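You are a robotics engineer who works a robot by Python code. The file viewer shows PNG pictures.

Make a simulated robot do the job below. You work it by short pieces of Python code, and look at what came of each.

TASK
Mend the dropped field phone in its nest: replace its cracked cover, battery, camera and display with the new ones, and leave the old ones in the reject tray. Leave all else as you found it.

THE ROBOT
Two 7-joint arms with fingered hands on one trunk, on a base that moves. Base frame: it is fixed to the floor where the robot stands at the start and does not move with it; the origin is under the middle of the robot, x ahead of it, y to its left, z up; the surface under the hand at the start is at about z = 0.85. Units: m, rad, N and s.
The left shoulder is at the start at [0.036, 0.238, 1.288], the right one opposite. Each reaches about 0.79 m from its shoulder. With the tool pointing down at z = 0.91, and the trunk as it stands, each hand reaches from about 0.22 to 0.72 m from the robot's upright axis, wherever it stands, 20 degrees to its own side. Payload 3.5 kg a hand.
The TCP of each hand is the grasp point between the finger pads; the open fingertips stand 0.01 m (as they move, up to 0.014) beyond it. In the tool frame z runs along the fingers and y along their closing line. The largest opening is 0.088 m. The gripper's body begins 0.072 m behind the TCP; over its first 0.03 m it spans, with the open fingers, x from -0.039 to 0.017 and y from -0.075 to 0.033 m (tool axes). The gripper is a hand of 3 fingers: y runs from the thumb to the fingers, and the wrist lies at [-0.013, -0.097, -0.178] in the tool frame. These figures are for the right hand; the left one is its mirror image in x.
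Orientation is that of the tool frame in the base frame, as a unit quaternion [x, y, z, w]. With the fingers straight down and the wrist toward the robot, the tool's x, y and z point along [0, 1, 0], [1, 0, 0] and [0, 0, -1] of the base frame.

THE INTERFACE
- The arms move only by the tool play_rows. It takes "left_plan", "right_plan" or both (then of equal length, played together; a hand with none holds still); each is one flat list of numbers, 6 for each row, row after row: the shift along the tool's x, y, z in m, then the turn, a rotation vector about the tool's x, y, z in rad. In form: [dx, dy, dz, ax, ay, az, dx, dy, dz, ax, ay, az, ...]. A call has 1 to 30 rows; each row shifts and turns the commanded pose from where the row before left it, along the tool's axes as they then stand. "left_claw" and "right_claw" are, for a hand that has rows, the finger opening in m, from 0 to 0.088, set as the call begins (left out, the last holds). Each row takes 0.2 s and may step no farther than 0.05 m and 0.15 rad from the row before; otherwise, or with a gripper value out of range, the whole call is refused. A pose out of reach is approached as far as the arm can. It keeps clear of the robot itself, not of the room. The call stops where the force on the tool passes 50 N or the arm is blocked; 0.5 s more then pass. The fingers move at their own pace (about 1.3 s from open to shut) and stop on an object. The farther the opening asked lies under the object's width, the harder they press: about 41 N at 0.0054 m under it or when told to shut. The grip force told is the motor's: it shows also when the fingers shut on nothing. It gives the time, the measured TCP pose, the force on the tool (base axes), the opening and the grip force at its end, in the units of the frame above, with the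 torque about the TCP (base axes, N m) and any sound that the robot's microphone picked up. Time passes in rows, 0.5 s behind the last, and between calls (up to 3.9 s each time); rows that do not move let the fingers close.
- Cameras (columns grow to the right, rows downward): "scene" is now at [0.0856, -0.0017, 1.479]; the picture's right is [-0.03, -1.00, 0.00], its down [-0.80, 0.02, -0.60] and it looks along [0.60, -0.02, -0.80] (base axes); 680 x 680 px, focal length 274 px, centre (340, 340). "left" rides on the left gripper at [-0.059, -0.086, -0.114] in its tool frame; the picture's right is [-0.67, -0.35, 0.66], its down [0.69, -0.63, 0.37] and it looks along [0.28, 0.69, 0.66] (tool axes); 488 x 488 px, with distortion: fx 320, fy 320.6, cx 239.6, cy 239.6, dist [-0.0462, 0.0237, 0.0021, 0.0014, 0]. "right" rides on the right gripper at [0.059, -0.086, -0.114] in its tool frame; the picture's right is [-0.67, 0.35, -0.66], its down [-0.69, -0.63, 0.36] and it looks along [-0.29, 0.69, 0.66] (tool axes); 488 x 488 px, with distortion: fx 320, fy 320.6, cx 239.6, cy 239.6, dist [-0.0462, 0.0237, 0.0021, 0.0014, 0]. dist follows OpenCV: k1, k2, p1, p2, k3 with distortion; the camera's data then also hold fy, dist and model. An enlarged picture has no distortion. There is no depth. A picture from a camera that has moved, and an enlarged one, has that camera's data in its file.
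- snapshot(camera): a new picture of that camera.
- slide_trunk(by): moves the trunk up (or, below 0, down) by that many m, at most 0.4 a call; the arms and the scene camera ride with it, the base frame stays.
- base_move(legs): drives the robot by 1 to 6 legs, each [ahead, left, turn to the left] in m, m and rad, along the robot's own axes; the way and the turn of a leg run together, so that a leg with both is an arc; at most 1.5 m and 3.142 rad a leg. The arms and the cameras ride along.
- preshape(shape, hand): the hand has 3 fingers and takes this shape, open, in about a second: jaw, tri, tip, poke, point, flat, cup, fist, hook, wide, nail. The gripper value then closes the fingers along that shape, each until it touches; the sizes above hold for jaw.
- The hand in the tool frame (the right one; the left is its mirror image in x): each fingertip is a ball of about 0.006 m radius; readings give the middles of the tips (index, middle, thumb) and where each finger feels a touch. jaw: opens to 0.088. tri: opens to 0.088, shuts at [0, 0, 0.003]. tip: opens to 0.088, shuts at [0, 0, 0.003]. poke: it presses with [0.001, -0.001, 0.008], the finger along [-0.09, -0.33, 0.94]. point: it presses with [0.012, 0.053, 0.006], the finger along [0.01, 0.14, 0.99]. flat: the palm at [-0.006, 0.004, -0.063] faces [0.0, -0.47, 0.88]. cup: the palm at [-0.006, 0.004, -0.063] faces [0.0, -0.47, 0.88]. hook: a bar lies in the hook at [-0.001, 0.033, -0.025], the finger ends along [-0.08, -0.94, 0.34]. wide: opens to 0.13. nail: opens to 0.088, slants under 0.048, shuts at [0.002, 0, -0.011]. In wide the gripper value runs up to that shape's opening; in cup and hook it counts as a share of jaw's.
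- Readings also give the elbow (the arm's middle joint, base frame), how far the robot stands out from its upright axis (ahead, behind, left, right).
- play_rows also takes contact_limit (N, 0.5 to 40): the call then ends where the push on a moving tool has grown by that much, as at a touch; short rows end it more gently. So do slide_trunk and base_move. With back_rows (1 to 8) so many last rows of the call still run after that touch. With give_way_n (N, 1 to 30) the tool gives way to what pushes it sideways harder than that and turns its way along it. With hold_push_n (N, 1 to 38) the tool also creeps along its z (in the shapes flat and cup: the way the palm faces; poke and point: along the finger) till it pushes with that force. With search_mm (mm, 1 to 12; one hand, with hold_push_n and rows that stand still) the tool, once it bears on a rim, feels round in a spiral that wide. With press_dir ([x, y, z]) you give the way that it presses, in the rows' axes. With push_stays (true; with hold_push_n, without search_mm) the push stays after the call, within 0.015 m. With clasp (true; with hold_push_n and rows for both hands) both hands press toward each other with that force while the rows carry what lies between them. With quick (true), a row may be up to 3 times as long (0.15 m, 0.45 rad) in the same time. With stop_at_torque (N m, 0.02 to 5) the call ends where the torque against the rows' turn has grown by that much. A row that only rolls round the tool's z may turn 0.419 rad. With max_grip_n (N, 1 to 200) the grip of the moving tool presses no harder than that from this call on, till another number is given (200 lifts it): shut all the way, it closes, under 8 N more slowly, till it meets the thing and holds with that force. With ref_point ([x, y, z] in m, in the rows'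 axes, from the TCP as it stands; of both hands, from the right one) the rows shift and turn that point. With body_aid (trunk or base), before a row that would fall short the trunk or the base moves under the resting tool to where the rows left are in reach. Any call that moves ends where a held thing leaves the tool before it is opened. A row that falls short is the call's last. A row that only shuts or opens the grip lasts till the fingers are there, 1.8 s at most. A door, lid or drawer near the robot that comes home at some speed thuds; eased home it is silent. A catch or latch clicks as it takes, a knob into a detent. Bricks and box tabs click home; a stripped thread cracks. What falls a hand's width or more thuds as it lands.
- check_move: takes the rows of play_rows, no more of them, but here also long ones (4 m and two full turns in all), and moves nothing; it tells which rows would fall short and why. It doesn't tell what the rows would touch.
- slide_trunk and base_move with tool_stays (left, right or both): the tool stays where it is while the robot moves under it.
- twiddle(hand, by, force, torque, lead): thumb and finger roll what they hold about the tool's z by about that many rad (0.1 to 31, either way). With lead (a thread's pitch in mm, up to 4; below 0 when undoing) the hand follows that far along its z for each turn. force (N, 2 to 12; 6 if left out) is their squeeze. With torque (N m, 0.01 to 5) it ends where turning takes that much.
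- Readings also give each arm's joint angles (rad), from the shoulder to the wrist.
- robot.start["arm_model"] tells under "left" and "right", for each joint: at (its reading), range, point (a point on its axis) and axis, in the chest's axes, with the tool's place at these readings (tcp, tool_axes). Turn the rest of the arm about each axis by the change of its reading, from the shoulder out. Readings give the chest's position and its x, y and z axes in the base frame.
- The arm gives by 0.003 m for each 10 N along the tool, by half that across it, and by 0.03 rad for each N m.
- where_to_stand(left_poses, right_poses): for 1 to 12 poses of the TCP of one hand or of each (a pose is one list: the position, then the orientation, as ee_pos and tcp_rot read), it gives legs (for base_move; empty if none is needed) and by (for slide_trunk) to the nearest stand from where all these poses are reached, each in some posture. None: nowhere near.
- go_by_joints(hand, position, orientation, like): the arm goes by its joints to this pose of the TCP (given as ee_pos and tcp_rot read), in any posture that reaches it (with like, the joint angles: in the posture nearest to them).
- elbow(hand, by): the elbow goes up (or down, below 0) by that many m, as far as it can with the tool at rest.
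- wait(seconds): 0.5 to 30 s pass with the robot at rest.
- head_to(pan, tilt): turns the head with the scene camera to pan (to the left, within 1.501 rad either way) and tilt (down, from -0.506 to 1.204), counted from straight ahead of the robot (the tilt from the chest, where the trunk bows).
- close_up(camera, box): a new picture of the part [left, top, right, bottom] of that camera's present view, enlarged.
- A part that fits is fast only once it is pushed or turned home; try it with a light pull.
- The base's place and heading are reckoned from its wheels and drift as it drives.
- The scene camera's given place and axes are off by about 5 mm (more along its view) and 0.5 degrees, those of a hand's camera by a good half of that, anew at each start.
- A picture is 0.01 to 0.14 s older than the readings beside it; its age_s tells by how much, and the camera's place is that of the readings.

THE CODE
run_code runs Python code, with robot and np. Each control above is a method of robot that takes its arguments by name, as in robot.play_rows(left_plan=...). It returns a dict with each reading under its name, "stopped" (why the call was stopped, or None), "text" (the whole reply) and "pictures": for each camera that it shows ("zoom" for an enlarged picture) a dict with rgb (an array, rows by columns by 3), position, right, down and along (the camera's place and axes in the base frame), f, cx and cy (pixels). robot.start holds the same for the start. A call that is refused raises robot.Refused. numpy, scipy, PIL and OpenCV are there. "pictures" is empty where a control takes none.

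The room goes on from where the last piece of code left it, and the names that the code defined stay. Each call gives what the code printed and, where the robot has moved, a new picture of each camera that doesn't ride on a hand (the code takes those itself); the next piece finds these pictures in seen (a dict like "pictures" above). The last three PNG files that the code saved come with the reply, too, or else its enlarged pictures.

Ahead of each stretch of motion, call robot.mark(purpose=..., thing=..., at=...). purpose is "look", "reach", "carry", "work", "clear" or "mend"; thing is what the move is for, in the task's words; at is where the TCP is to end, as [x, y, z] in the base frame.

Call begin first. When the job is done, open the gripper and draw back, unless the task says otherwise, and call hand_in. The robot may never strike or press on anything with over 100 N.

Request:
begin()

```text
The code runs in /workdir/runs/start0.
time_s: 0.0
left_ee_pos: [0.5416, 0.1627, 1.0756]
left_tcp_rot: [0.707, 0.707, -0.002, -0.002]
left_wrist_force: [-0.5, -0.6, 0.3]
left_ft_torque: [0.02, 0.02, 0.04]
left_grip_width: 0.0878
left_gripper_force: 0.0
left_shape: jaw
left_fingertips: [[-0.0047, 0.0486, 0.0022], [0.0093, 0.0499, 0.0025], [-0.0002, -0.0504, 0.0003]]
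left_joint angles: [1.002, 0.812, -0.801, 1.791, 1.278, -1.759, 1.532]
left_elbow: [0.2757, 0.3978, 1.1967]
right_ee_pos: [0.4337, -0.2243, 1.0971]
right_tcp_rot: [0.707, 0.707, 0.0, 0.0]
right_wrist_force: [-0.1, 0.1, -0.8]
right_ft_torque: [0.01, 0.0, -0.02]
right_grip_width: 0.0877
right_gripper_force: 0.0
right_shape: jaw
right_fingertips: [[0.0046, 0.0493, 0.002], [-0.0086, 0.0493, 0.0031], [-0.0005, -0.0503, 0.0005]]
right_joint angles: [0.562, -0.161, 0.264, 2.255, 1.073, -2.843, 1.044]
right_elbow: [0.1916, -0.1848, 1.033]
trunk travel left (down, up): [-0.354, 0.1]
robot x, y, heading: [0.0027, 0.0008, -0.003]
stands out: [0.605, 0.23, 0.474, 0.309]
chest position: [-0.0185, 0.0006, 1.2803]
chest axes: [[0.9995, 0.0, -0.0307], [0.0, 1.0, -0.0005], [0.0307, 0.0005, 0.9995]]
head pan, tilt: [-0.03, 0.897]
at 0 s; pictures: scene
```

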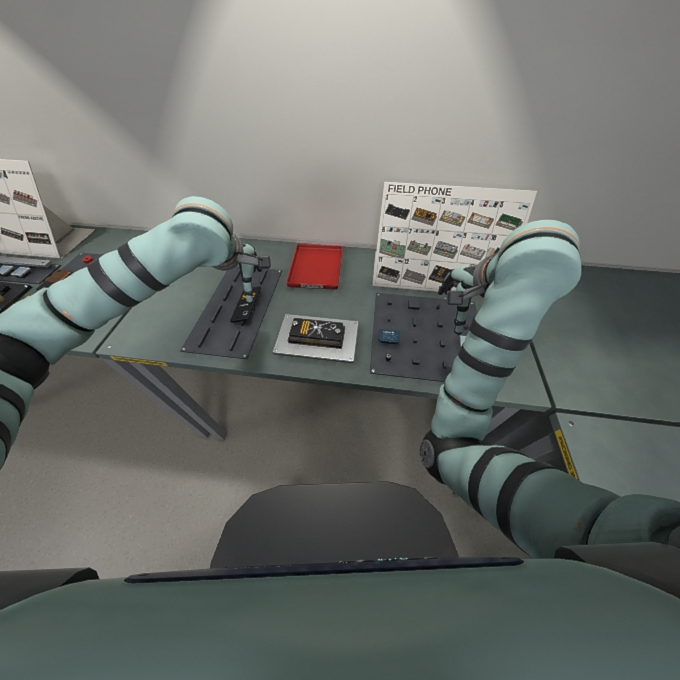

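```python
from PIL import Image
import json
print(robot.start.keys())
print(robot.start['arm_model'])
def save(p,name):
    Image.fromarray(np.asarray(p['rgb']).astype(np.uint8)).save(name)
Z={}
def cu(cam,box,name):
    r=robot.close_up(camera=cam,box=box)
    p=r['pictures']['zoom']
    Z[name]=p
    save(p,name+'.png')
    return p
p=cu('scene',[370,170,545,345],'poster')
print({k:v for k,v in p.items() if k!='rgb'}, p['rgb'].shape)
cu('scene',[260,280,374,394],'phone')
cu('scene',[170,230,310,370],'leftmat')
```

```text
dict_keys(['stopped', 'text', 'time_s', 'left_ee_pos', 'left_tcp_rot', 'left_wrist_force', 'left_ft_torque', 'left_grip_width', 'left_gripper_force', 'left_shape', 'left_fingertips', 'left_joint angles', 'left_elbow', 'right_ee_pos', 'right_tcp_rot', 'right_wrist_force', 'right_ft_torque', 'right_grip_width', 'right_gripper_force', 'right_shape', 'right_fingertips', 'right_joint angles', 'right_elbow', 'trunk travel left (down, up)', 'robot x, y, heading', 'stands out', 'chest position', 'chest axes', 'head pan, tilt', 'pictures', 'arm_model'])
{'left': {'at': [1.00217, 0.8121, -0.80146, 1.79088, 1.27776, -1.75912, 1.5331], 'range': [[-1.15192, 2.96706], [-0.40143, 2.56563], [-2.56563, 2.56563], [0.03491, 2.51327], [-2.86234, 2.86234], [-2.86234, 2.86234], [-3.00197, 3.00197]], 'point': [[0.0369, 0.1724, 0.0012], [0.0537, 0.2371, 0.0101], [0.1201, 0.2919, -0.0172], [0.2945, 0.3992, -0.0751], [0.3646, 0.3358, -0.0589], [0.4606, 0.1743, -0.0091], [0.4951, 0.1743, -0.052]], 'axis': [[0.0007, -0.9552, -0.296], [0.5365, -0.2494, 0.8062], [-0.7353, -0.607, 0.3016], [-0.0973, -0.3458, -0.9333], [-0.494, 0.8308, -0.2563], [-0.9877, -0.0325, -0.153], [-0.6271, -0.0004, 0.779]], 'slides': [False, False, False, False, False, False, False], 'tcp': [0.5632, 0.1617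, -0.1838], 'tool_axes': [[0.0, 1.0, 0.0006], [0.9995, 0.0, 0.032], [0.032, 0.0006, -0.9995]]}, 'right': {'at': [0.56165, -0.16109, 0.26442, 2.25514, 1.07303, -2.84262, 1.04423], 'range': [[-1.15192, 2.96706], [-0.40143, 2.56563], [-2.56563, 2.56563], [0.03491, 2.51327], [-2.86234, 2.86234], [-2.86234, 2.86234], [-3.00197, 3.00197]], 'point': [[0.0369, -0.1736, 0.0011], [0.0475, -0.2401, 0.004], [0.0908, -0.2219, -0.0732], [0.2171, -0.1823, -0.2398], [0.2784, -0.1985, -0.1678], [0.3517, -0.2384, 0.0078], [0.3862, -0.2384, -0.0351]], 'axis': [[-0.0007, -0.9555, 0.2951], [-0.8452, -0.1572, -0.5109], [0.479, 0.2015, -0.8544], [0.0081, -0.9743, -0.2252], [0.3774, -0.2056, 0.9029], [0.8967, -0.4354, 0.08], [0.6274, 0.0001, -0.7787]], 'slides': [False, False, False, False, False, False, False], 'tcp': [0.4543, -0.2257, -0.1668], 'tool_axes': [[0.0002, 1.0, 0.0003], [0.9995, -0.0002, 0.0324], [0.0324, 0.0003, -0.9995]]}}
{'position': array([ 0.0856, -0.0017,  1.479 ]), 'right': array([-0.0303, -0.9995,  0.0014]), 'down': array([-0.8004,  0.0234, -0.5991]), 'along': array([ 0.5988, -0.0193, -0.8007]), 'f': 1064.5, 'cx': -116.6, 'cy': 660.6, 'age_s': 0.03} (680, 680, 3)
at 0 s; pictures: poster.png, phone.png, leftmat.png
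```

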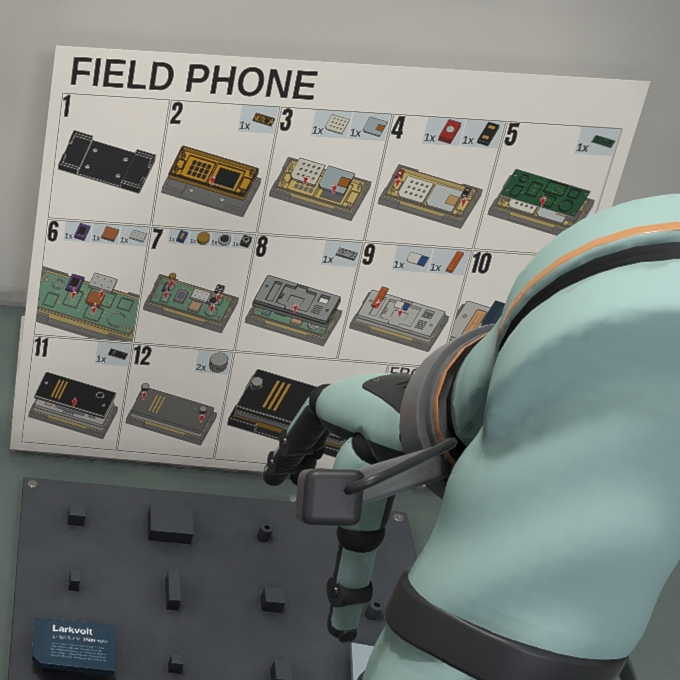

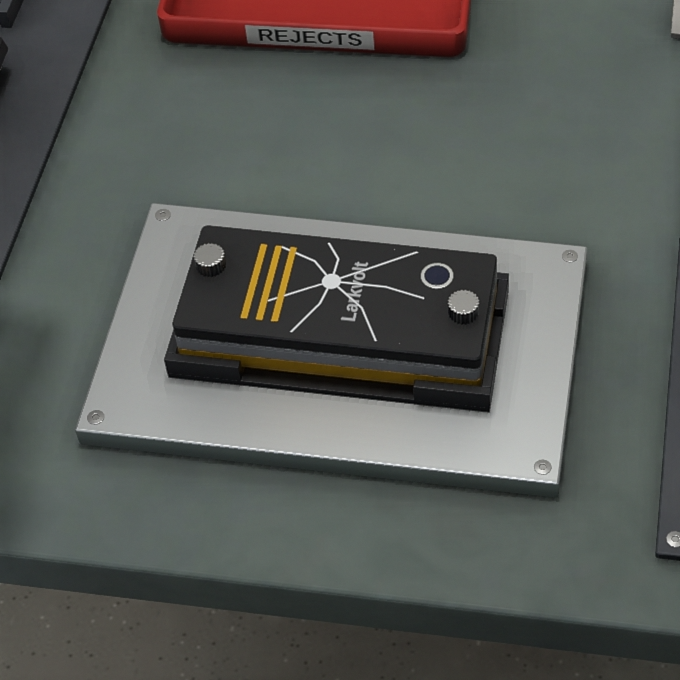

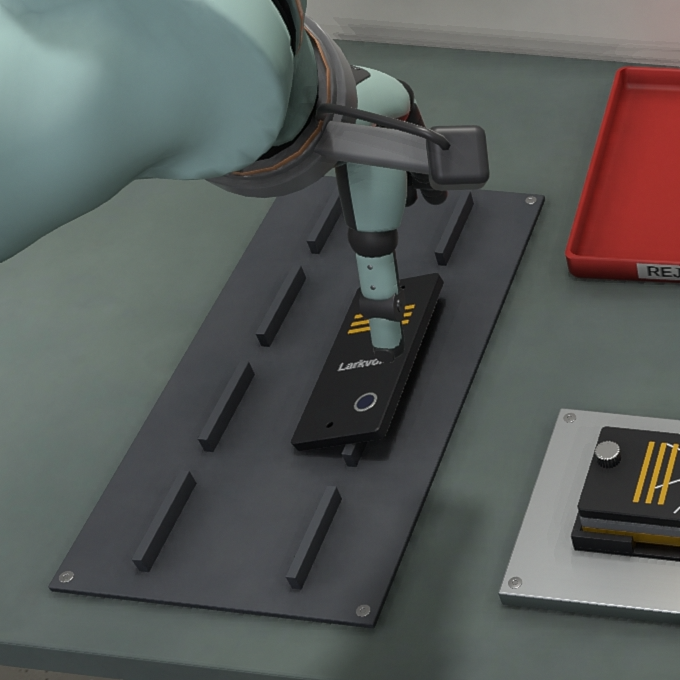

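```python
cu('scene',[378,188,458,268],'poster1')
cu('scene',[440,190,535,285],'poster2')
cu('scene',[365,285,480,400],'rightmat')
```

```text
at 0 s; pictures: poster1.png, poster2.png, rightmat.png
```

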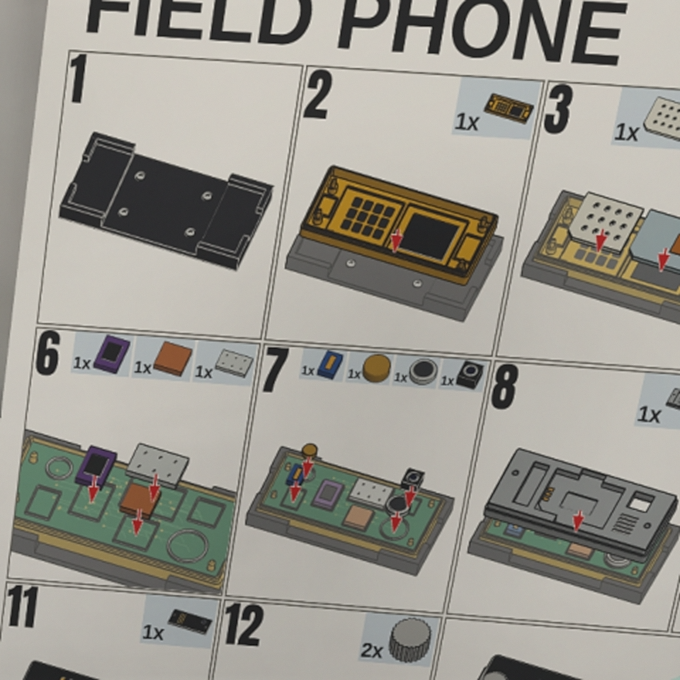

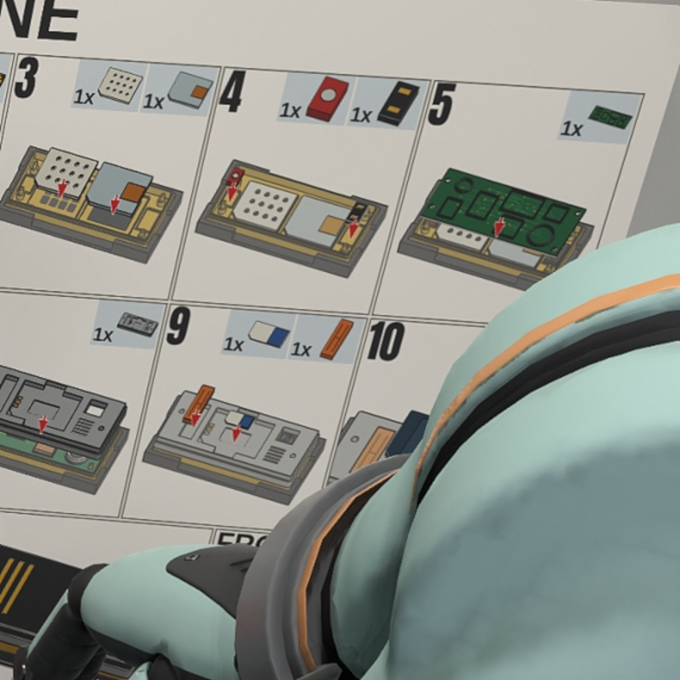

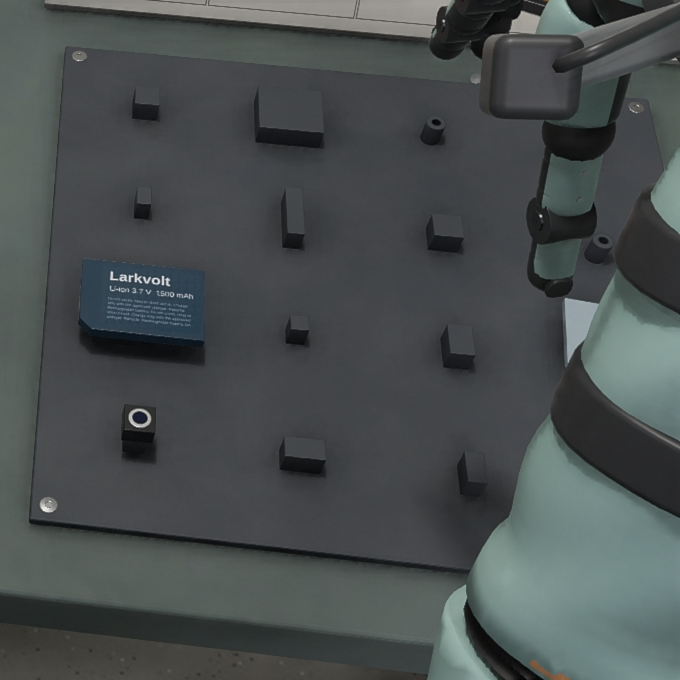

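```python
for c in ['left','right']:
    r=robot.snapshot(camera=c)
    p=r['pictures'][c]; Z[c+'0']=p; save(p,c+'0.png')
    print({k:v for k,v in p.items() if k!='rgb'})
```

```text
{'position': array([0.4554, 0.1041, 1.1905]), 'right': array([-0.3489, -0.6698, -0.6554]), 'down': array([-0.6294,  0.6856, -0.3657]), 'along': array([ 0.6942,  0.285 , -0.6609]), 'f': 320.0, 'cx': 239.6, 'cy': 239.6, 'fy': 320.6, 'dist': array([-0.0462,  0.0237,  0.0021,  0.0014,  0.    ]), 'model': 'radial', 'age_s': 0.041}
{'position': array([ 0.3475, -0.1655,  1.2114]), 'right': array([ 0.3479, -0.6699,  0.6559]), 'down': array([-0.6296, -0.6853, -0.366 ]), 'along': array([ 0.6947, -0.2855, -0.6601]), 'f': 320.0, 'cx': 239.6, 'cy': 239.6, 'fy': 320.6, 'dist': array([-0.0462,  0.0237,  0.0021,  0.0014,  0.    ]), 'model': 'radial', 'age_s': 0.038}
at 0 s; pictures: left0.png, right0.png
```

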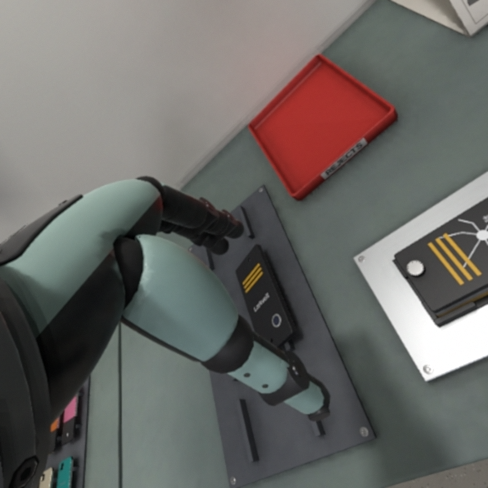

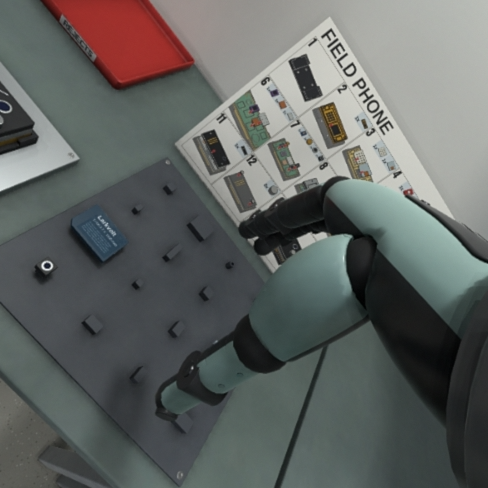

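```python
cu('right',[170,90,330,250],'r_poster')
cu('left',[340,160,488,390],'l_phone')
cu('right',[20,150,240,370],'r_mat')
```

```text
at 0 s; pictures: r_poster.png, l_phone.png, r_mat.png
```

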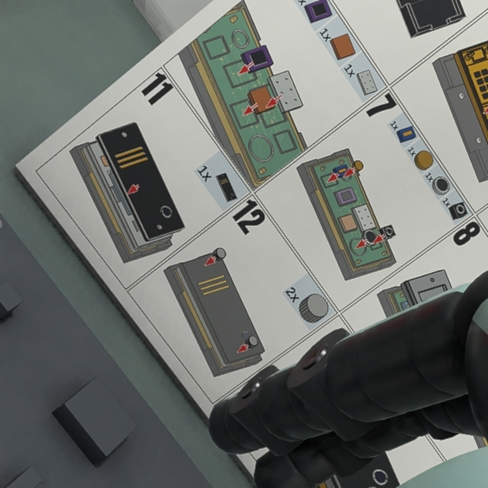

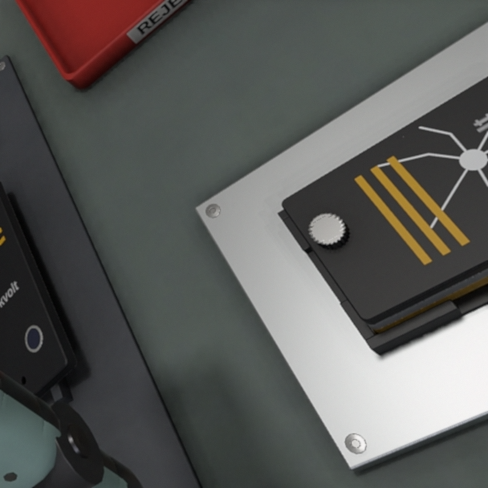

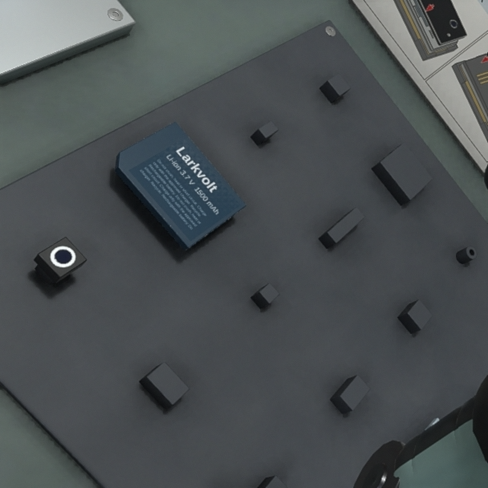

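```python
cu('scene',[372,245,432,305],'poster3')
cu('scene',[420,225,480,285],'poster4')
cu('scene',[258,210,372,324],'tray')
```

```text
at 0 s; pictures: poster3.png, poster4.png, tray.png
```

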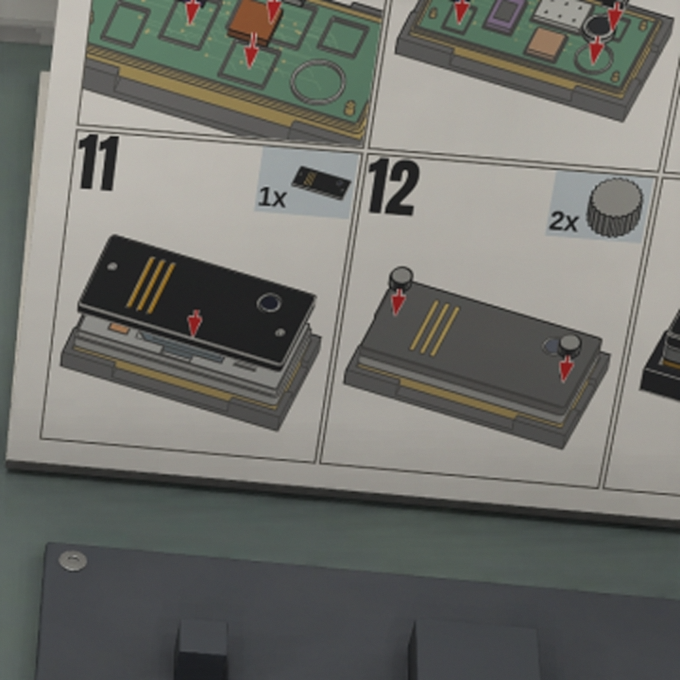

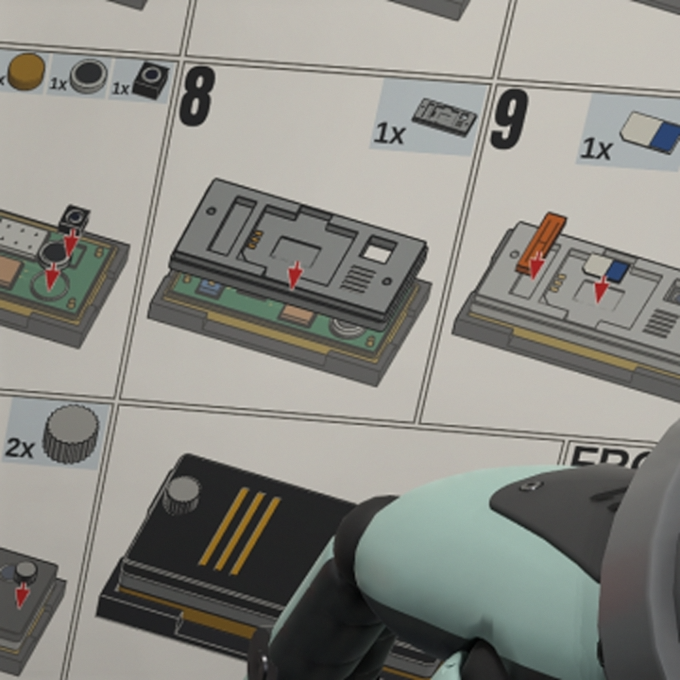

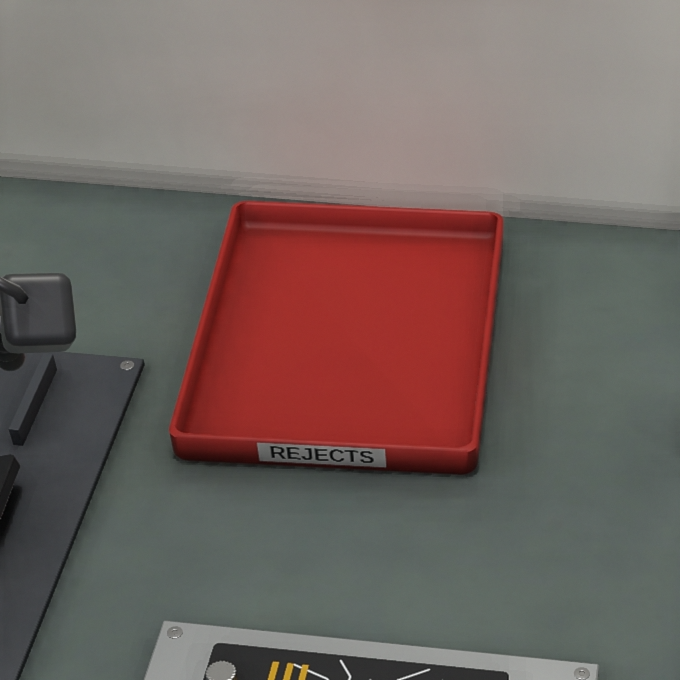

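```python
import cv2
from scipy.spatial.transform import Rotation as Rot
np.set_printoptions(precision=4,suppress=True,linewidth=160)
def ray(p,u,v):
    if 'dist' in p and p.get('dist') is not None:
        K=np.array([[p['f'],0,p['cx']],[0,p.get('fy',p['f']),p['cy']],[0,0,1.]])
        x,y=cv2.undistortPoints(np.array([[[u,v]]],float),K,np.array(p['dist']))[0,0]
    else:
        x=(u-p['cx'])/p['f']; y=(v-p['cy'])/p.get('fy',p['f'])
    d=np.array(p['right'])*x+np.array(p['down'])*y+np.array(p['along'])
    return np.array(p['position'],float),d/np.linalg.norm(d)
def onz(p,u,v,z):
    o,d=ray(p,u,v); return o+d*(z-o[2])/d[2]
def proj(p,X):
    X=np.atleast_2d(np.array(X,float))-np.array(p['position'])
    zc=X@np.array(p['along']); x=X@np.array(p['right'])/zc; y=X@np.array(p['down'])/zc
    if 'dist' in p and p.get('dist') is not None:
        k1,k2,p1,p2,k3=p['dist']; r2=x*x+y*y; s=1+k1*r2+k2*r2*r2+k3*r2**3
        x,y=x*s+2*p1*x*y+p2*(r2+2*x*x), y*s+p1*(r2+2*y*y)+2*p2*x*y
    return np.stack([p['f']*x+p['cx'],p.get('fy',p['f'])*y+p['cy']],1)
def tri(obs):
    A=np.zeros((3,3));b=np.zeros(3);rs=[]
    for p,u,v in obs:
        o,d=ray(p,u,v);M=np.eye(3)-np.outer(d,d);A+=M;b+=M@o;rs.append((o,M))
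    X=np.linalg.solve(A,b)
    return X,[round(float(np.linalg.norm(M@(X-o)))*1000,1) for o,M in rs]
print('screwL',tri([(Z['phone'],209,256),(Z['l_phone'],327,229)]))
print('plate FL bolt',tri([(Z['phone'],162,215),(Z['l_phone'],212,211)]))
print('plate NL bolt',tri([(Z['phone'],96,416),(Z['l_phone'],355,443)]))
print('plate FR bolt',tri([(Z['phone'],570,256),(Z['r_mat'],115,14)]))
print('cam',tri([(Z['rightmat'],140,417),(Z['r_mat'],62,257)]))
print('mat bolt',tri([(Z['rightmat'],79,56),(Z['r_mat'],330,31)]))
print('batt',tri([(Z['rightmat'],82,260),(Z['r_mat'],175,123)]),tri([(Z['rightmat'],204,271),(Z['r_mat'],245,205)]))
print('new cover lens',tri([(Z['leftmat'],365,401),(Z['l_phone'],34,338)]))
for k in Z: print(k, Z[k]['f'],Z[k]['cx'],Z[k]['cy'])
```

```text
screwL (array([0.5689, 0.1007, 0.917 ]), [3.6, 3.6])
plate FL bolt (array([0.6262, 0.1314, 0.8817]), [4.2, 4.2])
plate NL bolt (array([0.5162, 0.1534, 0.8669]), [4.7, 4.7])
plate FR bolt (array([ 0.6116, -0.0651,  0.8567]), [1.2, 1.2])
cam (array([ 0.4803, -0.1436,  0.8763]), [1.2, 1.2])
mat bolt (array([ 0.7409, -0.1487,  0.8456]), [1.5, 1.5])
batt (array([ 0.5792, -0.1301,  0.8653]), [1.5, 1.5]) (array([ 0.5649, -0.1864,  0.8728]), [1.4, 1.4])
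new cover lens (array([0.6494, 0.2581, 0.8697]), [6.3, 6.3])
poster 1064.5 -116.6 660.6
phone 1634.2 477.2 357.9
leftmat 1330.7 825.7 534.3
poster1 2328.7 -323.0 1292.0
poster2 1961.0 -715.8 1073.7
rightmat 1620.0 -147.8 325.2
left0 320.0 239.6 239.6
right0 320.0 239.6 239.6
r_poster 963.2 212.7 456.3
l_phone 668.1 -43.0 170.1
r_mat 693.4 487.0 199.9
poster3 3104.9 -362.7 1076.7
poster4 3104.9 -906.7 1303.3
tray 1634.2 489.1 775.4
at 0 s; pictures: none, as the robot has not moved
```

```python
from PIL import ImageDraw
def ortho(p,x0,x1,y0,y1,z,res=0.0005,grid=0.02,name=None):
    # image: up = +x, left = +y
    xs=np.arange(x1,x0,-res); ys=np.arange(y1,y0,-res)
    X,Y=np.meshgrid(xs,ys,indexing='ij')
    P=np.stack([X.ravel(),Y.ravel(),np.full(X.size,z)],1)
    uv=proj(p,P).reshape(len(xs),len(ys),2).astype(np.float32)
    im=cv2.remap(np.asarray(p['rgb']).astype(np.uint8),uv[...,0],uv[...,1],cv2.INTER_CUBIC)
    im=Image.fromarray(im); d=ImageDraw.Draw(im)
    if grid:
        for x in np.arange(np.ceil(x0/grid)*grid,x1,grid):
            r=(x1-x)/res; d.line([(0,r),(8,r)],fill=(255,255,0)); d.text((10,r-5),'%.3f'%x,fill=(255,255,0))
        for y in np.arange(np.ceil(y0/grid)*grid,y1,grid):
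            c=(y1-y)/res; d.line([(c,0),(c,8)],fill=(255,255,0)); d.text((c-14,10),'%.3f'%y,fill=(255,255,0))
    if name: im.save(name)
    return im
p=cu('scene',[160,190,500,530],'wide')
ortho(p,0.38,0.95,-0.42,0.45,0.855,res=0.0008,grid=0.05,name='o1.png')
cu('left',[215,225,335,365],'l_cover')
cu('scene',[220,275,280,335],'s_cover')
```

```text
at 0 s; pictures: o1.png, l_cover.png, s_cover.png
```

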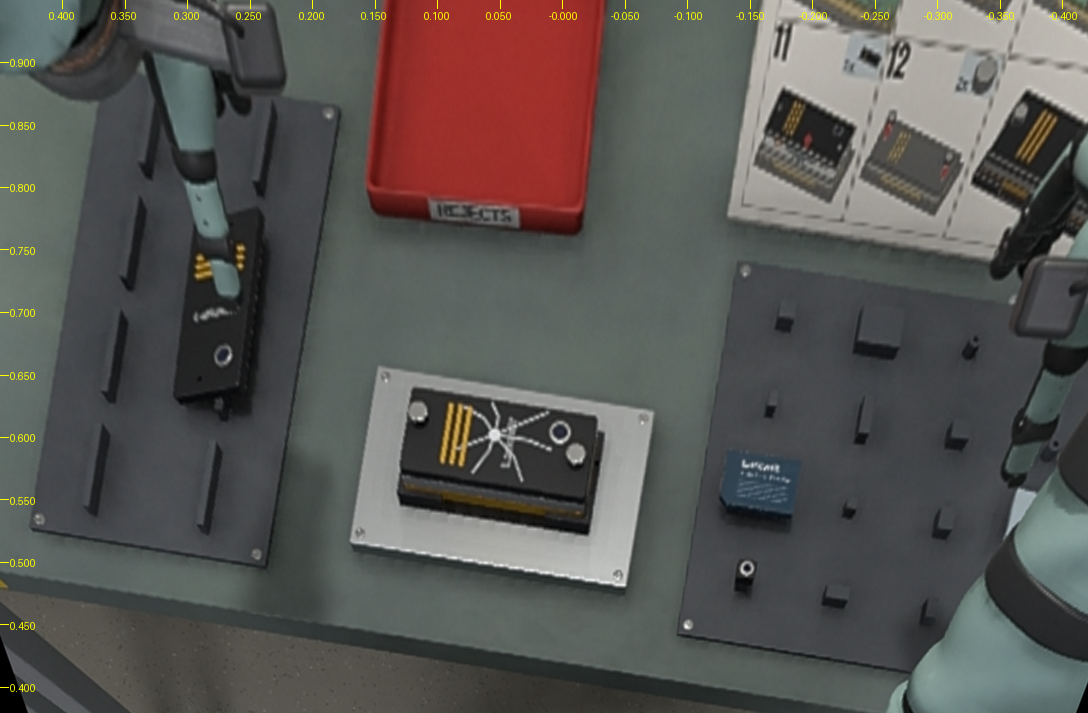

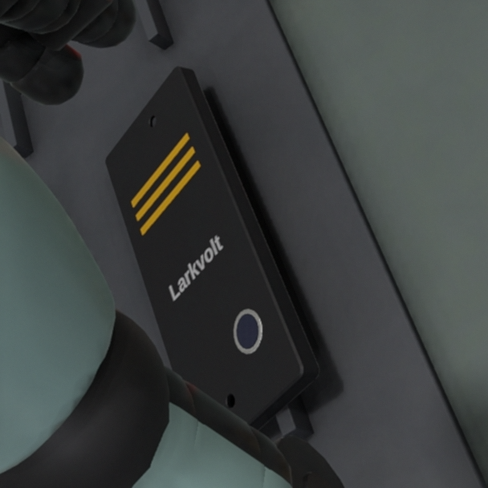

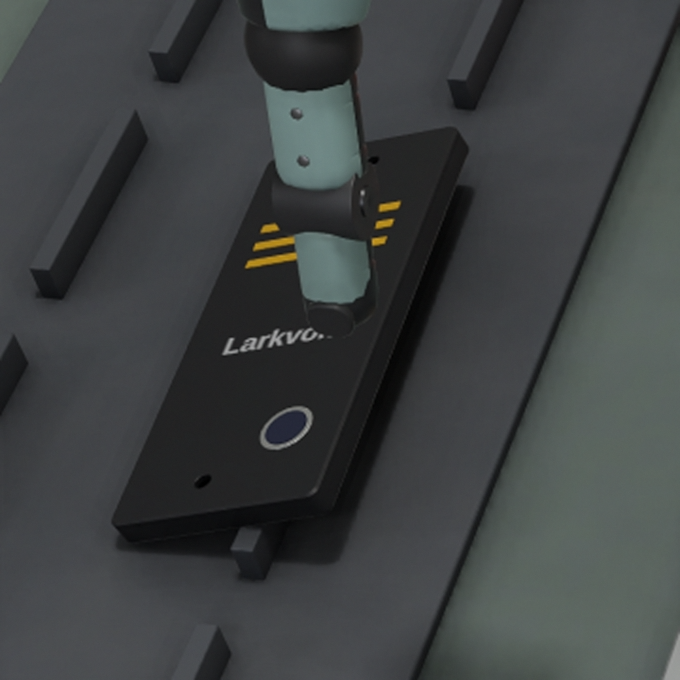

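```python
from scipy.optimize import least_squares
AM=robot.start['arm_model']
S0=robot.start
def fk_chest(h,q,all=False):
    m=AM[h]; R=np.eye(3); t=np.zeros(3); pts=[]
    for i in range(7):
        a=np.array(m['axis'][i]);a/=np.linalg.norm(a);p=np.array(m['point'][i])
        pts.append(R@p+t)
        Ri=Rot.from_rotvec(a*(q[i]-m['at'][i])).as_matrix()
        t=t+R@(p-Ri@p); R=R@Ri
    P=R@np.array(m['tcp'])+t; RR=R@np.array(m['tool_axes']).T
    return (P,RR,pts) if all else (P,RR)
def chest(S): return np.array(S['chest position']),np.array(S['chest axes']).T
c,Rc=chest(S0)
for h in ['left','right']:
    P,R=fk_chest(h,S0[h+'_joint angles']); print(c+Rc@P,S0[h+'_ee_pos']); print(Rc@R)
def Rdown(yaw):
    return Rot.from_euler('z',yaw).as_matrix()@np.array([[0,1,0],[1,0,0],[0,0,-1.]])
def quat(R): return Rot.from_matrix(R).as_quat()
print(robot.where_to_stand(left_poses=[[0.555,0.045,0.89,*quat(Rdown(-0.157))],[0.87,0.06,0.87,*quat(Rdown(-0.157))],[0.68,0.26,0.87,*quat(Rdown(-0.157-1.57))]],
   right_poses=[[0.555,0.045,0.89,*quat(Rdown(-0.157))],[0.81,0.1,0.87,*quat(Rdown(-0.157))],[0.48,-0.145,0.87,*quat(Rdown(-0.157))],[0.66,-0.33,0.88,*quat(Rdown(-0.157))]])['text'])
for u,v in [(172,430),(478,447),(503,213),(235,202)]: print(onz(Z['tray'],u,v,0.867))
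for u,v in [(175,458),(476,473)]: print(onz(Z['tray'],u,v,0.85))
```

```text
[0.5387 0.1621 1.0793] [0.5416, 0.1627, 1.0756]
[[ 0.001   1.      0.0012]
 [ 1.     -0.0009  0.0001]
 [ 0.0001  0.0012 -1.    ]]
[ 0.4305 -0.2251  1.0999] [0.4337, -0.2243, 1.0971]
[[-0.0004  1.      0.0018]
 [ 1.      0.0004 -0.001 ]
 [-0.001   0.0018 -1.    ]]
legs: [[0.225, 0.3, 0.0], [0.0, 0.0, -0.524]]
by: -0.3
[0.7879 0.1523 0.867 ]
[ 0.7691 -0.0172  0.867 ]
[ 0.9853 -0.0386  0.867 ]
[1.0018 0.1308 0.867 ]
[0.7839 0.1529 0.85  ]
[ 0.7668 -0.0159  0.85  ]
at 0 s; pictures: scene
```

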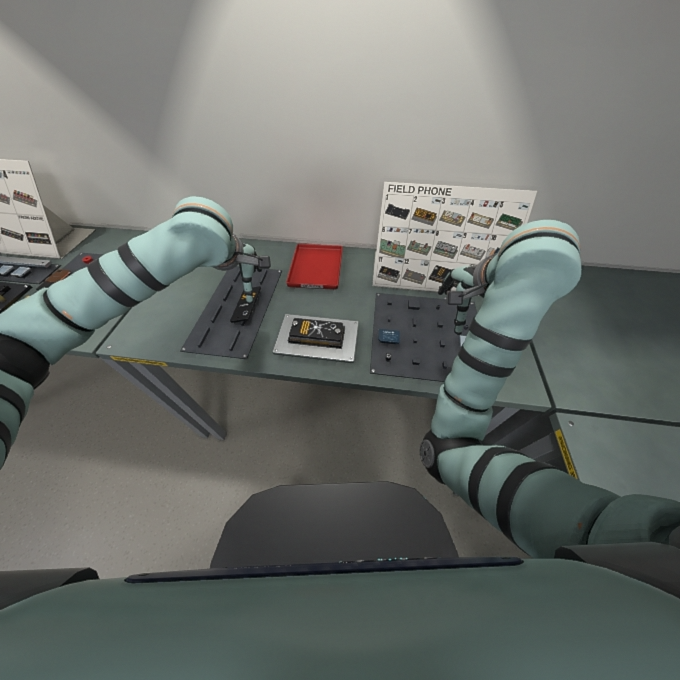

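```python
rng=np.random.default_rng(0)
def ik(h,P,R,c,Rc,q0,w=0.0):
    lo,hi=np.array(AM[h]['range']).T
    Pc=Rc.T@(np.array(P)-c); Rcc=Rc.T@R
    def f(q):
        p,r=fk_chest(h,q)
        return np.r_[(p-Pc)*10,Rot.from_matrix(r@Rcc.T).as_rotvec(),0.01*(q-q0)]
    s=least_squares(f,np.clip(q0,lo+1e-3,hi-1e-3),bounds=(lo,hi),max_nfev=60)
    return s.x,np.linalg.norm(s.fun[:3])/10,np.linalg.norm(s.fun[3:6]),np.min(np.minimum(s.x-lo,hi-s.x))
def stand(bx,by,bh,dz=0):
    Rb=Rot.from_euler('z',bh).as_matrix()
    return np.array([bx,by,0])+Rb@(c+[0,0,dz]),Rb@Rc
T={'left':[('phone',[0.555,0.045,0.89],-0.157),('screwL',[0.58,0.11,0.90],-0.157),('tray',[0.825,0.065,0.865],-0.11),('newcover',[0.68,0.26,0.87],-0.157-1.57),('bars',[0.555,0.32,0.87],-0.157),('bars2',[0.60,0.36,0.87],-0.157-1.57)],
'right':[('phone',[0.555,0.045,0.89],-0.157),('screwL',[0.58,0.11,0.90],-0.157),('tray',[0.81,0.05,0.865],-0.11),('tray2',[0.89,0.02,0.865],-0.11),('cam',[0.48,-0.145,0.87],-0.157),('holder',[0.66,-0.33,0.88],-0.157),('disp',[0.52,-0.38,0.87],-0.157)]}
for st in [(0.2,0.02,-0.157),(0.2,0.04,-0.05),(0.24,0.03,-0.1)]:
  for dz in [0,-0.08]:
    cc,RR=stand(*st,dz); print(st,dz)
    for h in T:
        for n,P,yaw in T[h]:
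            q,ep,er,mg=ik(h,P,Rdown(yaw),cc,RR,np.array(S0['left_joint angles']) if h=='left' else np.array([1.0,0.8,-0.8,1.8,1.28,-1.76,1.5]))
            print('  ',h,n,'%.3f %.3f mg %.2f'%(ep,er,mg),q.round(2))
```

```text
(0.2, 0.02, -0.157) 0
   left phone 0.000 0.000 mg 0.41 [ 0.54  0.59 -1.16  2.1   0.66 -1.89  1.98]
   left screwL 0.000 0.000 mg 0.33 [ 0.49  0.81 -1.06  2.18  0.67 -1.71  1.84]
   left tray 0.000 0.000 mg 0.84 [ 0.95  0.44 -1.06  0.99  0.79 -1.03  1.26]
   left newcover 0.000 0.001 mg 0.84 [ 0.46  0.77 -0.38  1.24  2.02 -1.69 -0.99]
   left bars 0.000 0.000 mg 0.34 [ 0.03  1.41 -0.84  2.18  0.34 -0.87  1.61]
   left bars2 0.000 0.001 mg 0.71 [ 0.12  0.96 -0.2   1.44  2.15 -1.71 -1.11]
   right phone 0.000 0.000 mg 0.50 [ 0.71  0.1  -1.26  1.68  0.71 -2.04  2.14]
   right screwL 0.000 0.000 mg 0.30 [ 0.86 -0.1  -1.27  1.4   0.75 -1.96  2.15]
   right tray 0.018 0.180 mg 0.12 [ 1.23 -0.28 -1.41  0.2   0.81 -0.63  1.36]
   right tray2 0.060 0.352 mg 0.16 [ 1.24 -0.18 -1.57  0.2   0.68 -0.38  1.5 ]
   right cam 0.000 0.000 mg 0.30 [ 0.39  0.72 -1.19  2.22  0.51 -1.81  1.96]
   right holder 0.000 0.000 mg 0.89 [ 0.6   0.91 -0.89  1.62  0.81 -1.07  1.22]
   right disp 0.000 0.000 mg 0.52 [ 0.2   1.25 -0.8   1.99  0.6  -0.91  1.36]
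(0.2, 0.02, -0.157) -0.08
   left phone 0.000 0.000 mg 0.23 [ 0.63  0.6  -1.04  2.28  1.   -2.23  2.12]
   left screwL 0.000 0.000 mg 0.15 [ 0.6   0.86 -0.95  2.36  1.   -1.98  1.96]
   left tray 0.000 0.000 mg 0.94 [ 0.99  0.54 -0.96  1.23  0.93 -1.29  1.31]
   left newcover 0.000 0.000 mg 0.73 [ 0.44  0.67 -0.05  1.44  2.07 -2.13 -0.61]
   left bars 0.000 0.000 mg 0.12 [ 0.25  1.7  -0.98  2.39  0.47 -0.88  1.76]
   left bars2 0.000 0.001 mg 0.58 [ 0.1   1.03 -0.04  1.62  2.28 -1.89 -0.86]
   right phone 0.000 0.000 mg 0.45 [ 0.73  0.05 -1.1   1.85  0.94 -2.4   2.22]
   right screwL 0.000 0.000 mg 0.29 [ 0.94 -0.11 -1.14  1.56  0.97 -2.28  2.25]
   right tray 0.004 0.055 mg 0.12 [ 1.4  -0.28 -1.23  0.2   1.01 -0.92  1.23]
   right tray2 0.033 0.300 mg 0.16 [ 1.37 -0.17 -1.46  0.2   0.98 -0.54  1.23]
   right cam 0.000 0.000 mg 0.08 [ 0.43  0.71 -1.04  2.43  0.83 -2.16  2.05]
   right holder 0.000 0.000 mg 0.72 [ 0.64  1.01 -0.78  1.79  1.01 -1.29  1.25]
   right disp 0.000 0.000 mg 0.33 [ 0.27  1.45 -0.74  2.18  0.82 -1.    1.41]
(0.2, 0.04, -0.05) 0
   left phone 0.000 0.000 mg 0.53 [ 0.63  0.46 -1.22  1.99  0.68 -1.86  1.93]
   left screwL 0.000 0.000 mg 0.44 [ 0.6   0.66 -1.12  2.07  0.7  -1.71  1.79]
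   left tray 0.000 0.000 mg 0.59 [ 1.08  0.19 -1.11  0.68  0.83 -0.9   1.12]
   left newcover 0.000 0.000 mg 0.93 [ 0.57  0.53 -0.27  1.12  1.87 -1.87 -0.94]
   left bars 0.000 0.000 mg 0.37 [ 0.2   1.25 -0.89  2.14  0.49 -0.98  1.44]
   left bars2 0.000 0.001 mg 0.80 [ 0.29  0.8  -0.24  1.39  2.07 -1.85 -1.01]
   right phone 0.000 0.000 mg 0.62 [ 0.63  0.22 -1.19  1.82  0.71 -2.12  2.18]
   right screwL 0.000 0.000 mg 0.44 [ 0.78  0.04 -1.21  1.56  0.76 -2.07  2.21]
   right tray 0.004 0.047 mg 0.16 [ 1.23 -0.18 -1.31  0.2   0.9  -0.79  1.29]
   right tray2 0.037 0.274 mg 0.16 [ 1.22 -0.07 -1.47  0.2   0.8  -0.45  1.35]
   right cam 0.000 0.000 mg 0.22 [ 0.28  0.85 -1.13  2.29  0.47 -1.78  2.01]
   right holder 0.000 0.000 mg 0.82 [ 0.46  1.07 -0.82  1.69  0.8  -1.01  1.26]
   right disp 0.000 0.000 mg 0.50 [ 0.01  1.39 -0.71  2.01  0.5  -0.79  1.48]
(0.2, 0.04, -0.05) -0.08
   left phone 0.000 0.000 mg 0.36 [ 0.73  0.46 -1.1   2.16  0.99 -2.18  2.06]
   left screwL 0.000 0.000 mg 0.27 [ 0.71  0.69 -1.02  2.24  1.   -1.99  1.91]
   left tray 0.000 0.000 mg 0.73 [ 1.11  0.33 -1.02  1.    0.92 -1.21  1.22]
   left newcover 0.000 0.000 mg 0.81 [ 0.6   0.6  -0.23  1.33  2.03 -2.06 -0.65]
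   left bars 0.000 0.000 mg 0.17 [ 0.27  1.44 -0.81  2.35  0.72 -1.09  1.49]
   left bars2 0.000 0.000 mg 0.64 [ 0.3   0.87 -0.13  1.57  2.23 -2.03 -0.74]
   right phone 0.000 0.000 mg 0.36 [ 0.59  0.13 -0.99  1.98  0.91 -2.51  2.21]
   right screwL 0.000 0.000 mg 0.40 [ 0.8  -0.   -1.04  1.72  0.97 -2.43  2.29]
   right tray 0.000 0.000 mg 0.44 [ 1.24  0.04 -1.08  0.7   0.87 -1.26  1.46]
   right tray2 0.016 0.179 mg 0.16 [ 1.36 -0.06 -1.37  0.2   1.1  -0.68  1.12]
   right cam 0.000 0.000 mg 0.00 [ 0.26  0.82 -0.91  2.51  0.77 -2.12  2.02]
   right holder 0.000 0.000 mg 0.65 [ 0.49  1.19 -0.7   1.87  1.01 -1.2   1.28]
   right disp 0.000 0.000 mg 0.30 [ 0.28  1.71 -0.93  2.21  0.59 -0.77  1.67]
(0.24, 0.03, -0.1) 0
   left phone 0.000 0.000 mg 0.38 [ 0.52  0.5  -1.23  2.13  0.64 -1.99  2.02]
   left screwL 0.000 0.000 mg 0.28 [ 0.48  0.73 -1.14  2.23  0.65 -1.82  1.9 ]
   left tray 0.000 0.000 mg 0.81 [ 0.92  0.41 -1.09  1.13  0.75 -1.13  1.37]
   left newcover 0.000 0.001 mg 0.89 [ 0.4   0.75 -0.39  1.4   1.97 -1.68 -0.91]
   left bars 0.000 0.000 mg 0.26 [ 0.05  1.38 -0.91  2.26  0.28 -0.95  1.65]
   left bars2 0.000 0.000 mg 0.73 [ 0.09  1.   -0.28  1.58  2.13 -1.62 -1.09]
   right phone 0.000 0.000 mg 0.55 [ 0.56  0.15 -1.24  1.86  0.67 -2.2   2.21]
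   right screwL 0.000 0.000 mg 0.36 [ 0.71 -0.04 -1.25  1.6   0.73 -2.16  2.25]
   right tray 0.000 0.000 mg 0.27 [ 1.15 -0.13 -1.21  0.53  0.74 -1.06  1.48]
   right tray2 0.023 0.204 mg 0.16 [ 1.23 -0.15 -1.5   0.2   0.91 -0.54  1.31]
   right cam 0.000 0.000 mg 0.17 [ 0.25  0.81 -1.21  2.34  0.41 -1.85  2.04]
   right holder 0.000 0.000 mg 0.70 [ 0.43  1.08 -0.83  1.81  0.75 -1.07  1.33]
   right disp 0.000 0.000 mg 0.41 [-0.01  1.4  -0.75  2.1   0.42 -0.82  1.55]
(0.24, 0.03, -0.1) -0.08
   left phone 0.000 0.000 mg 0.20 [ 0.55  0.45 -1.07  2.31  0.98 -2.39  2.15]
   left screwL 0.000 0.000 mg 0.10 [ 0.59  0.75 -1.02  2.41  1.   -2.14  2.05]
   left tray 0.000 0.000 mg 0.90 [ 0.97  0.5  -0.99  1.35  0.9  -1.39  1.42]
   left newcover 0.000 0.000 mg 0.77 [ 0.42  0.79 -0.27  1.59  2.09 -1.89 -0.64]
   left bars 0.000 0.000 mg 0.03 [ 0.22  1.65 -0.97  2.48  0.45 -0.99  1.77]
   left bars2 0.000 0.001 mg 0.61 [ 0.06  1.   -0.04  1.75  2.25 -1.9  -0.79]
   right phone 0.000 0.000 mg 0.29 [ 0.45  0.   -1.03  2.02  0.77 -2.57  2.13]
   right screwL 0.000 0.000 mg 0.26 [ 0.65 -0.14 -1.05  1.75  0.84 -2.52  2.23]
   right tray 0.000 0.000 mg 0.44 [ 1.19  0.04 -1.1   0.91  0.85 -1.41  1.59]
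   right tray2 0.006 0.085 mg 0.16 [ 1.38 -0.15 -1.29  0.2   1.09 -0.83  1.13]
   right cam 0.002 0.020 mg 0.00 [-0.62 -0.4  -0.44  2.51  0.01 -1.59  0.3 ]
   right holder 0.000 0.000 mg 0.53 [ 0.47  1.19 -0.72  1.99  0.98 -1.25  1.35]
   right disp 0.000 0.000 mg 0.20 [ 0.27  1.72 -0.97  2.31  0.51 -0.81  1.74]
at 0 s; pictures: none, as the robot has not moved
```

```python
T={'left':[('phone',[0.555,0.045,0.89],-0.157),('phoneH',[0.555,0.045,0.97],-0.157),('tray',[0.885,0.06,0.862],-0.11),('trayH',[0.885,0.06,0.92],-0.11),('bars',[0.65,0.31,0.87],-0.157),('barsN',[0.555,0.32,0.92],-0.157)],
'right':[('phoneH',[0.555,0.045,0.97],-0.157),('screwL',[0.58,0.11,0.90],-0.157),('tray',[0.805,0.02,0.862],0.3),('tray2',[0.815,0.09,0.862],0.4),('cam',[0.48,-0.145,0.87],-0.157),('camH',[0.48,-0.145,0.93],-0.157),('camH90',[0.48,-0.145,0.93],1.41),('phone90',[0.56,0.0,0.89],1.41)]}
for st in [(0.21,0.03,-0.03),(0.225,0.0,0.0),(0.23,-0.02,0.05),(0.22,0.06,-0.05)]:
    cc,RR=stand(*st,0); print(st)
    for h in T:
        for n,P,yaw in T[h]:
            q,ep,er,mg=ik(h,P,Rdown(yaw),cc,RR,np.array(S0['left_joint angles']) if h=='left' else np.array([1.0,0.8,-0.8,1.8,1.28,-1.76,1.5]))
            print('  ',h,n,'%.3f %.3f mg %.2f'%(ep,er,mg),q.round(2))
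```

```text
(0.21, 0.03, -0.03)
   left phone 0.000 0.000 mg 0.49 [ 0.62  0.47 -1.23  2.02  0.67 -1.86  1.92]
   left phoneH 0.000 0.000 mg 0.32 [ 0.71  0.47 -1.11  2.19  0.98 -2.19  2.06]
   left tray 0.015 0.137 mg 0.16 [ 1.19  0.01 -1.33  0.2   1.05 -0.48  0.84]
   left trayH 0.003 0.038 mg 0.17 [ 1.29  0.03 -1.12  0.2   1.13 -0.72  0.72]
   left bars 0.000 0.000 mg 0.65 [ 0.41  1.1  -0.89  1.86  0.72 -0.94  1.19]
   left barsN 0.000 0.000 mg 0.23 [ 0.22  1.39 -0.84  2.28  0.62 -1.02  1.45]
   right phoneH 0.000 0.000 mg 0.32 [ 0.51  0.06 -0.97  1.99  0.83 -2.54  2.17]
   right screwL 0.000 0.000 mg 0.42 [ 0.76  0.02 -1.2   1.57  0.76 -2.12  2.24]
   right tray 0.000 0.000 mg 0.53 [ 1.07  0.13 -1.12  0.71  0.88 -0.83  0.87]
   right tray2 0.007 0.071 mg 0.16 [ 1.21 -0.17 -1.26  0.2   1.14 -0.52  0.52]
   right cam 0.000 0.000 mg 0.20 [ 0.26  0.84 -1.15  2.32  0.46 -1.84  2.06]
   right camH 0.000 0.000 mg 0.02 [ 0.27  0.83 -1.03  2.49  0.68 -2.09  2.09]
   right camH90 0.000 0.000 mg 0.27 [ 0.21  1.02 -0.64  2.24  1.56 -1.23 -0.23]
   right phone90 0.000 0.000 mg 0.69 [ 0.63  0.59 -1.    1.82  1.35 -1.17 -0.05]
(0.225, 0.0, 0.0)
   left phone 0.000 0.000 mg 0.41 [ 0.57  0.55 -1.23  2.1   0.64 -1.84  1.89]
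   left phoneH 0.000 0.000 mg 0.23 [ 0.67  0.54 -1.11  2.28  0.97 -2.17  2.03]
   left tray 0.007 0.071 mg 0.16 [ 1.19  0.02 -1.26  0.2   1.12 -0.55  0.71]
   left trayH 0.000 0.001 mg 0.47 [ 1.2   0.16 -1.03  0.51  1.   -0.89  0.85]
   left bars 0.000 0.000 mg 0.65 [ 0.38  1.15 -0.88  1.86  0.74 -0.86  1.11]
   left barsN 0.000 0.000 mg 0.25 [ 0.19  1.47 -0.85  2.27  0.58 -0.88  1.41]
   right phoneH 0.000 0.000 mg 0.28 [ 0.45 -0.04 -0.97  1.95  0.73 -2.58  2.16]
   right screwL 0.000 0.000 mg 0.34 [ 0.75 -0.06 -1.21  1.52  0.75 -2.17  2.3 ]
   right tray 0.000 0.000 mg 0.54 [ 1.05  0.14 -1.14  0.81  0.82 -0.91  1.02]
   right tray2 0.004 0.048 mg 0.17 [ 1.22 -0.2  -1.24  0.2   1.07 -0.57  0.62]
   right cam 0.000 0.000 mg 0.19 [ 0.23  0.74 -1.19  2.33  0.44 -1.98  2.14]
   right camH 0.000 0.000 mg 0.01 [ 0.2   0.7  -1.05  2.5   0.65 -2.26  2.14]
   right camH90 0.000 0.000 mg 0.18 [ 0.36  1.11 -0.9   2.33  1.37 -1.03 -0.05]
   right phone90 0.000 0.000 mg 0.65 [ 0.67  0.58 -1.1   1.86  1.25 -1.11  0.1 ]
(0.23, -0.02, 0.05)
   left phone 0.000 0.000 mg 0.39 [ 0.57  0.58 -1.23  2.12  0.63 -1.78  1.83]
   left phoneH 0.000 0.000 mg 0.21 [ 0.67  0.58 -1.11  2.3   0.95 -2.1   1.96]
   left tray 0.008 0.078 mg 0.16 [ 1.2   0.01 -1.28  0.2   1.16 -0.52  0.65]
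   left trayH 0.000 0.001 mg 0.44 [ 1.21  0.13 -1.02  0.47  1.02 -0.86  0.77]
   left bars 0.000 0.000 mg 0.70 [ 0.42  1.14 -0.89  1.82  0.79 -0.82  1.01]
   left barsN 0.000 0.000 mg 0.29 [ 0.22  1.47 -0.85  2.22  0.64 -0.81  1.29]
   right phoneH 0.000 0.001 mg 0.01 [ 1.13  0.21 -1.43  1.94  1.48 -2.49  2.99]
   right screwL 0.000 0.000 mg 0.31 [ 0.74 -0.09 -1.2   1.48  0.75 -2.2   2.34]
   right tray 0.000 0.000 mg 0.57 [ 1.03  0.17 -1.14  0.87  0.78 -0.96  1.12]
   right tray2 0.002 0.027 mg 0.17 [ 1.22 -0.2  -1.2   0.2   1.02 -0.62  0.69]
   right cam 0.000 0.000 mg 0.19 [ 0.19  0.69 -1.2   2.33  0.44 -2.08  2.2 ]
   right camH 0.000 0.000 mg 0.01 [ 0.13  0.61 -1.04  2.5   0.61 -2.35  2.16]
   right camH90 0.000 0.000 mg 0.13 [ 0.44  1.15 -1.04  2.38  1.2  -0.95  0.12]
   right phone90 0.000 0.000 mg 0.62 [ 0.69  0.59 -1.14  1.89  1.18 -1.08  0.21]
(0.22, 0.06, -0.05)
   left phone 0.000 0.000 mg 0.53 [ 0.62  0.39 -1.25  1.98  0.68 -1.94  1.99]
   left phoneH 0.000 0.000 mg 0.36 [ 0.7   0.37 -1.12  2.16  0.99 -2.3   2.13]
   left tray 0.013 0.122 mg 0.16 [ 1.2  -0.02 -1.38  0.2   1.06 -0.52  0.93]
   left trayH 0.002 0.022 mg 0.17 [ 1.3  -0.01 -1.14  0.21  1.1  -0.77  0.81]
   left bars 0.000 0.000 mg 0.58 [ 0.4   1.07 -0.91  1.94  0.67 -1.04  1.31]
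   left barsN 0.000 0.000 mg 0.16 [ 0.22  1.33 -0.87  2.35  0.59 -1.16  1.55]
   right phoneH 0.000 0.000 mg 0.31 [ 0.47  0.13 -0.96  2.09  0.84 -2.55  2.14]
   right screwL 0.000 0.000 mg 0.49 [ 0.7   0.09 -1.2   1.69  0.75 -2.15  2.22]
   right tray 0.000 0.000 mg 0.62 [ 1.02  0.22 -1.11  0.87  0.87 -0.88  0.89]
   right tray2 0.000 0.002 mg 0.29 [ 1.17 -0.1  -1.08  0.33  1.03 -0.67  0.5 ]
   right cam 0.000 0.000 mg 0.17 [ 0.22  0.94 -1.13  2.35  0.41 -1.73  2.01]
   right camH 0.000 0.001 mg 0.00 [-0.07  0.71 -0.69  2.51  0.54 -1.93  1.64]
   right camH90 0.000 0.000 mg 0.28 [ 0.11  1.03 -0.52  2.24  1.65 -1.28 -0.34]
   right phone90 0.000 0.000 mg 0.64 [ 0.58  0.65 -0.96  1.87  1.39 -1.18 -0.11]
at 0 s; pictures: none, as the robot has not moved
```

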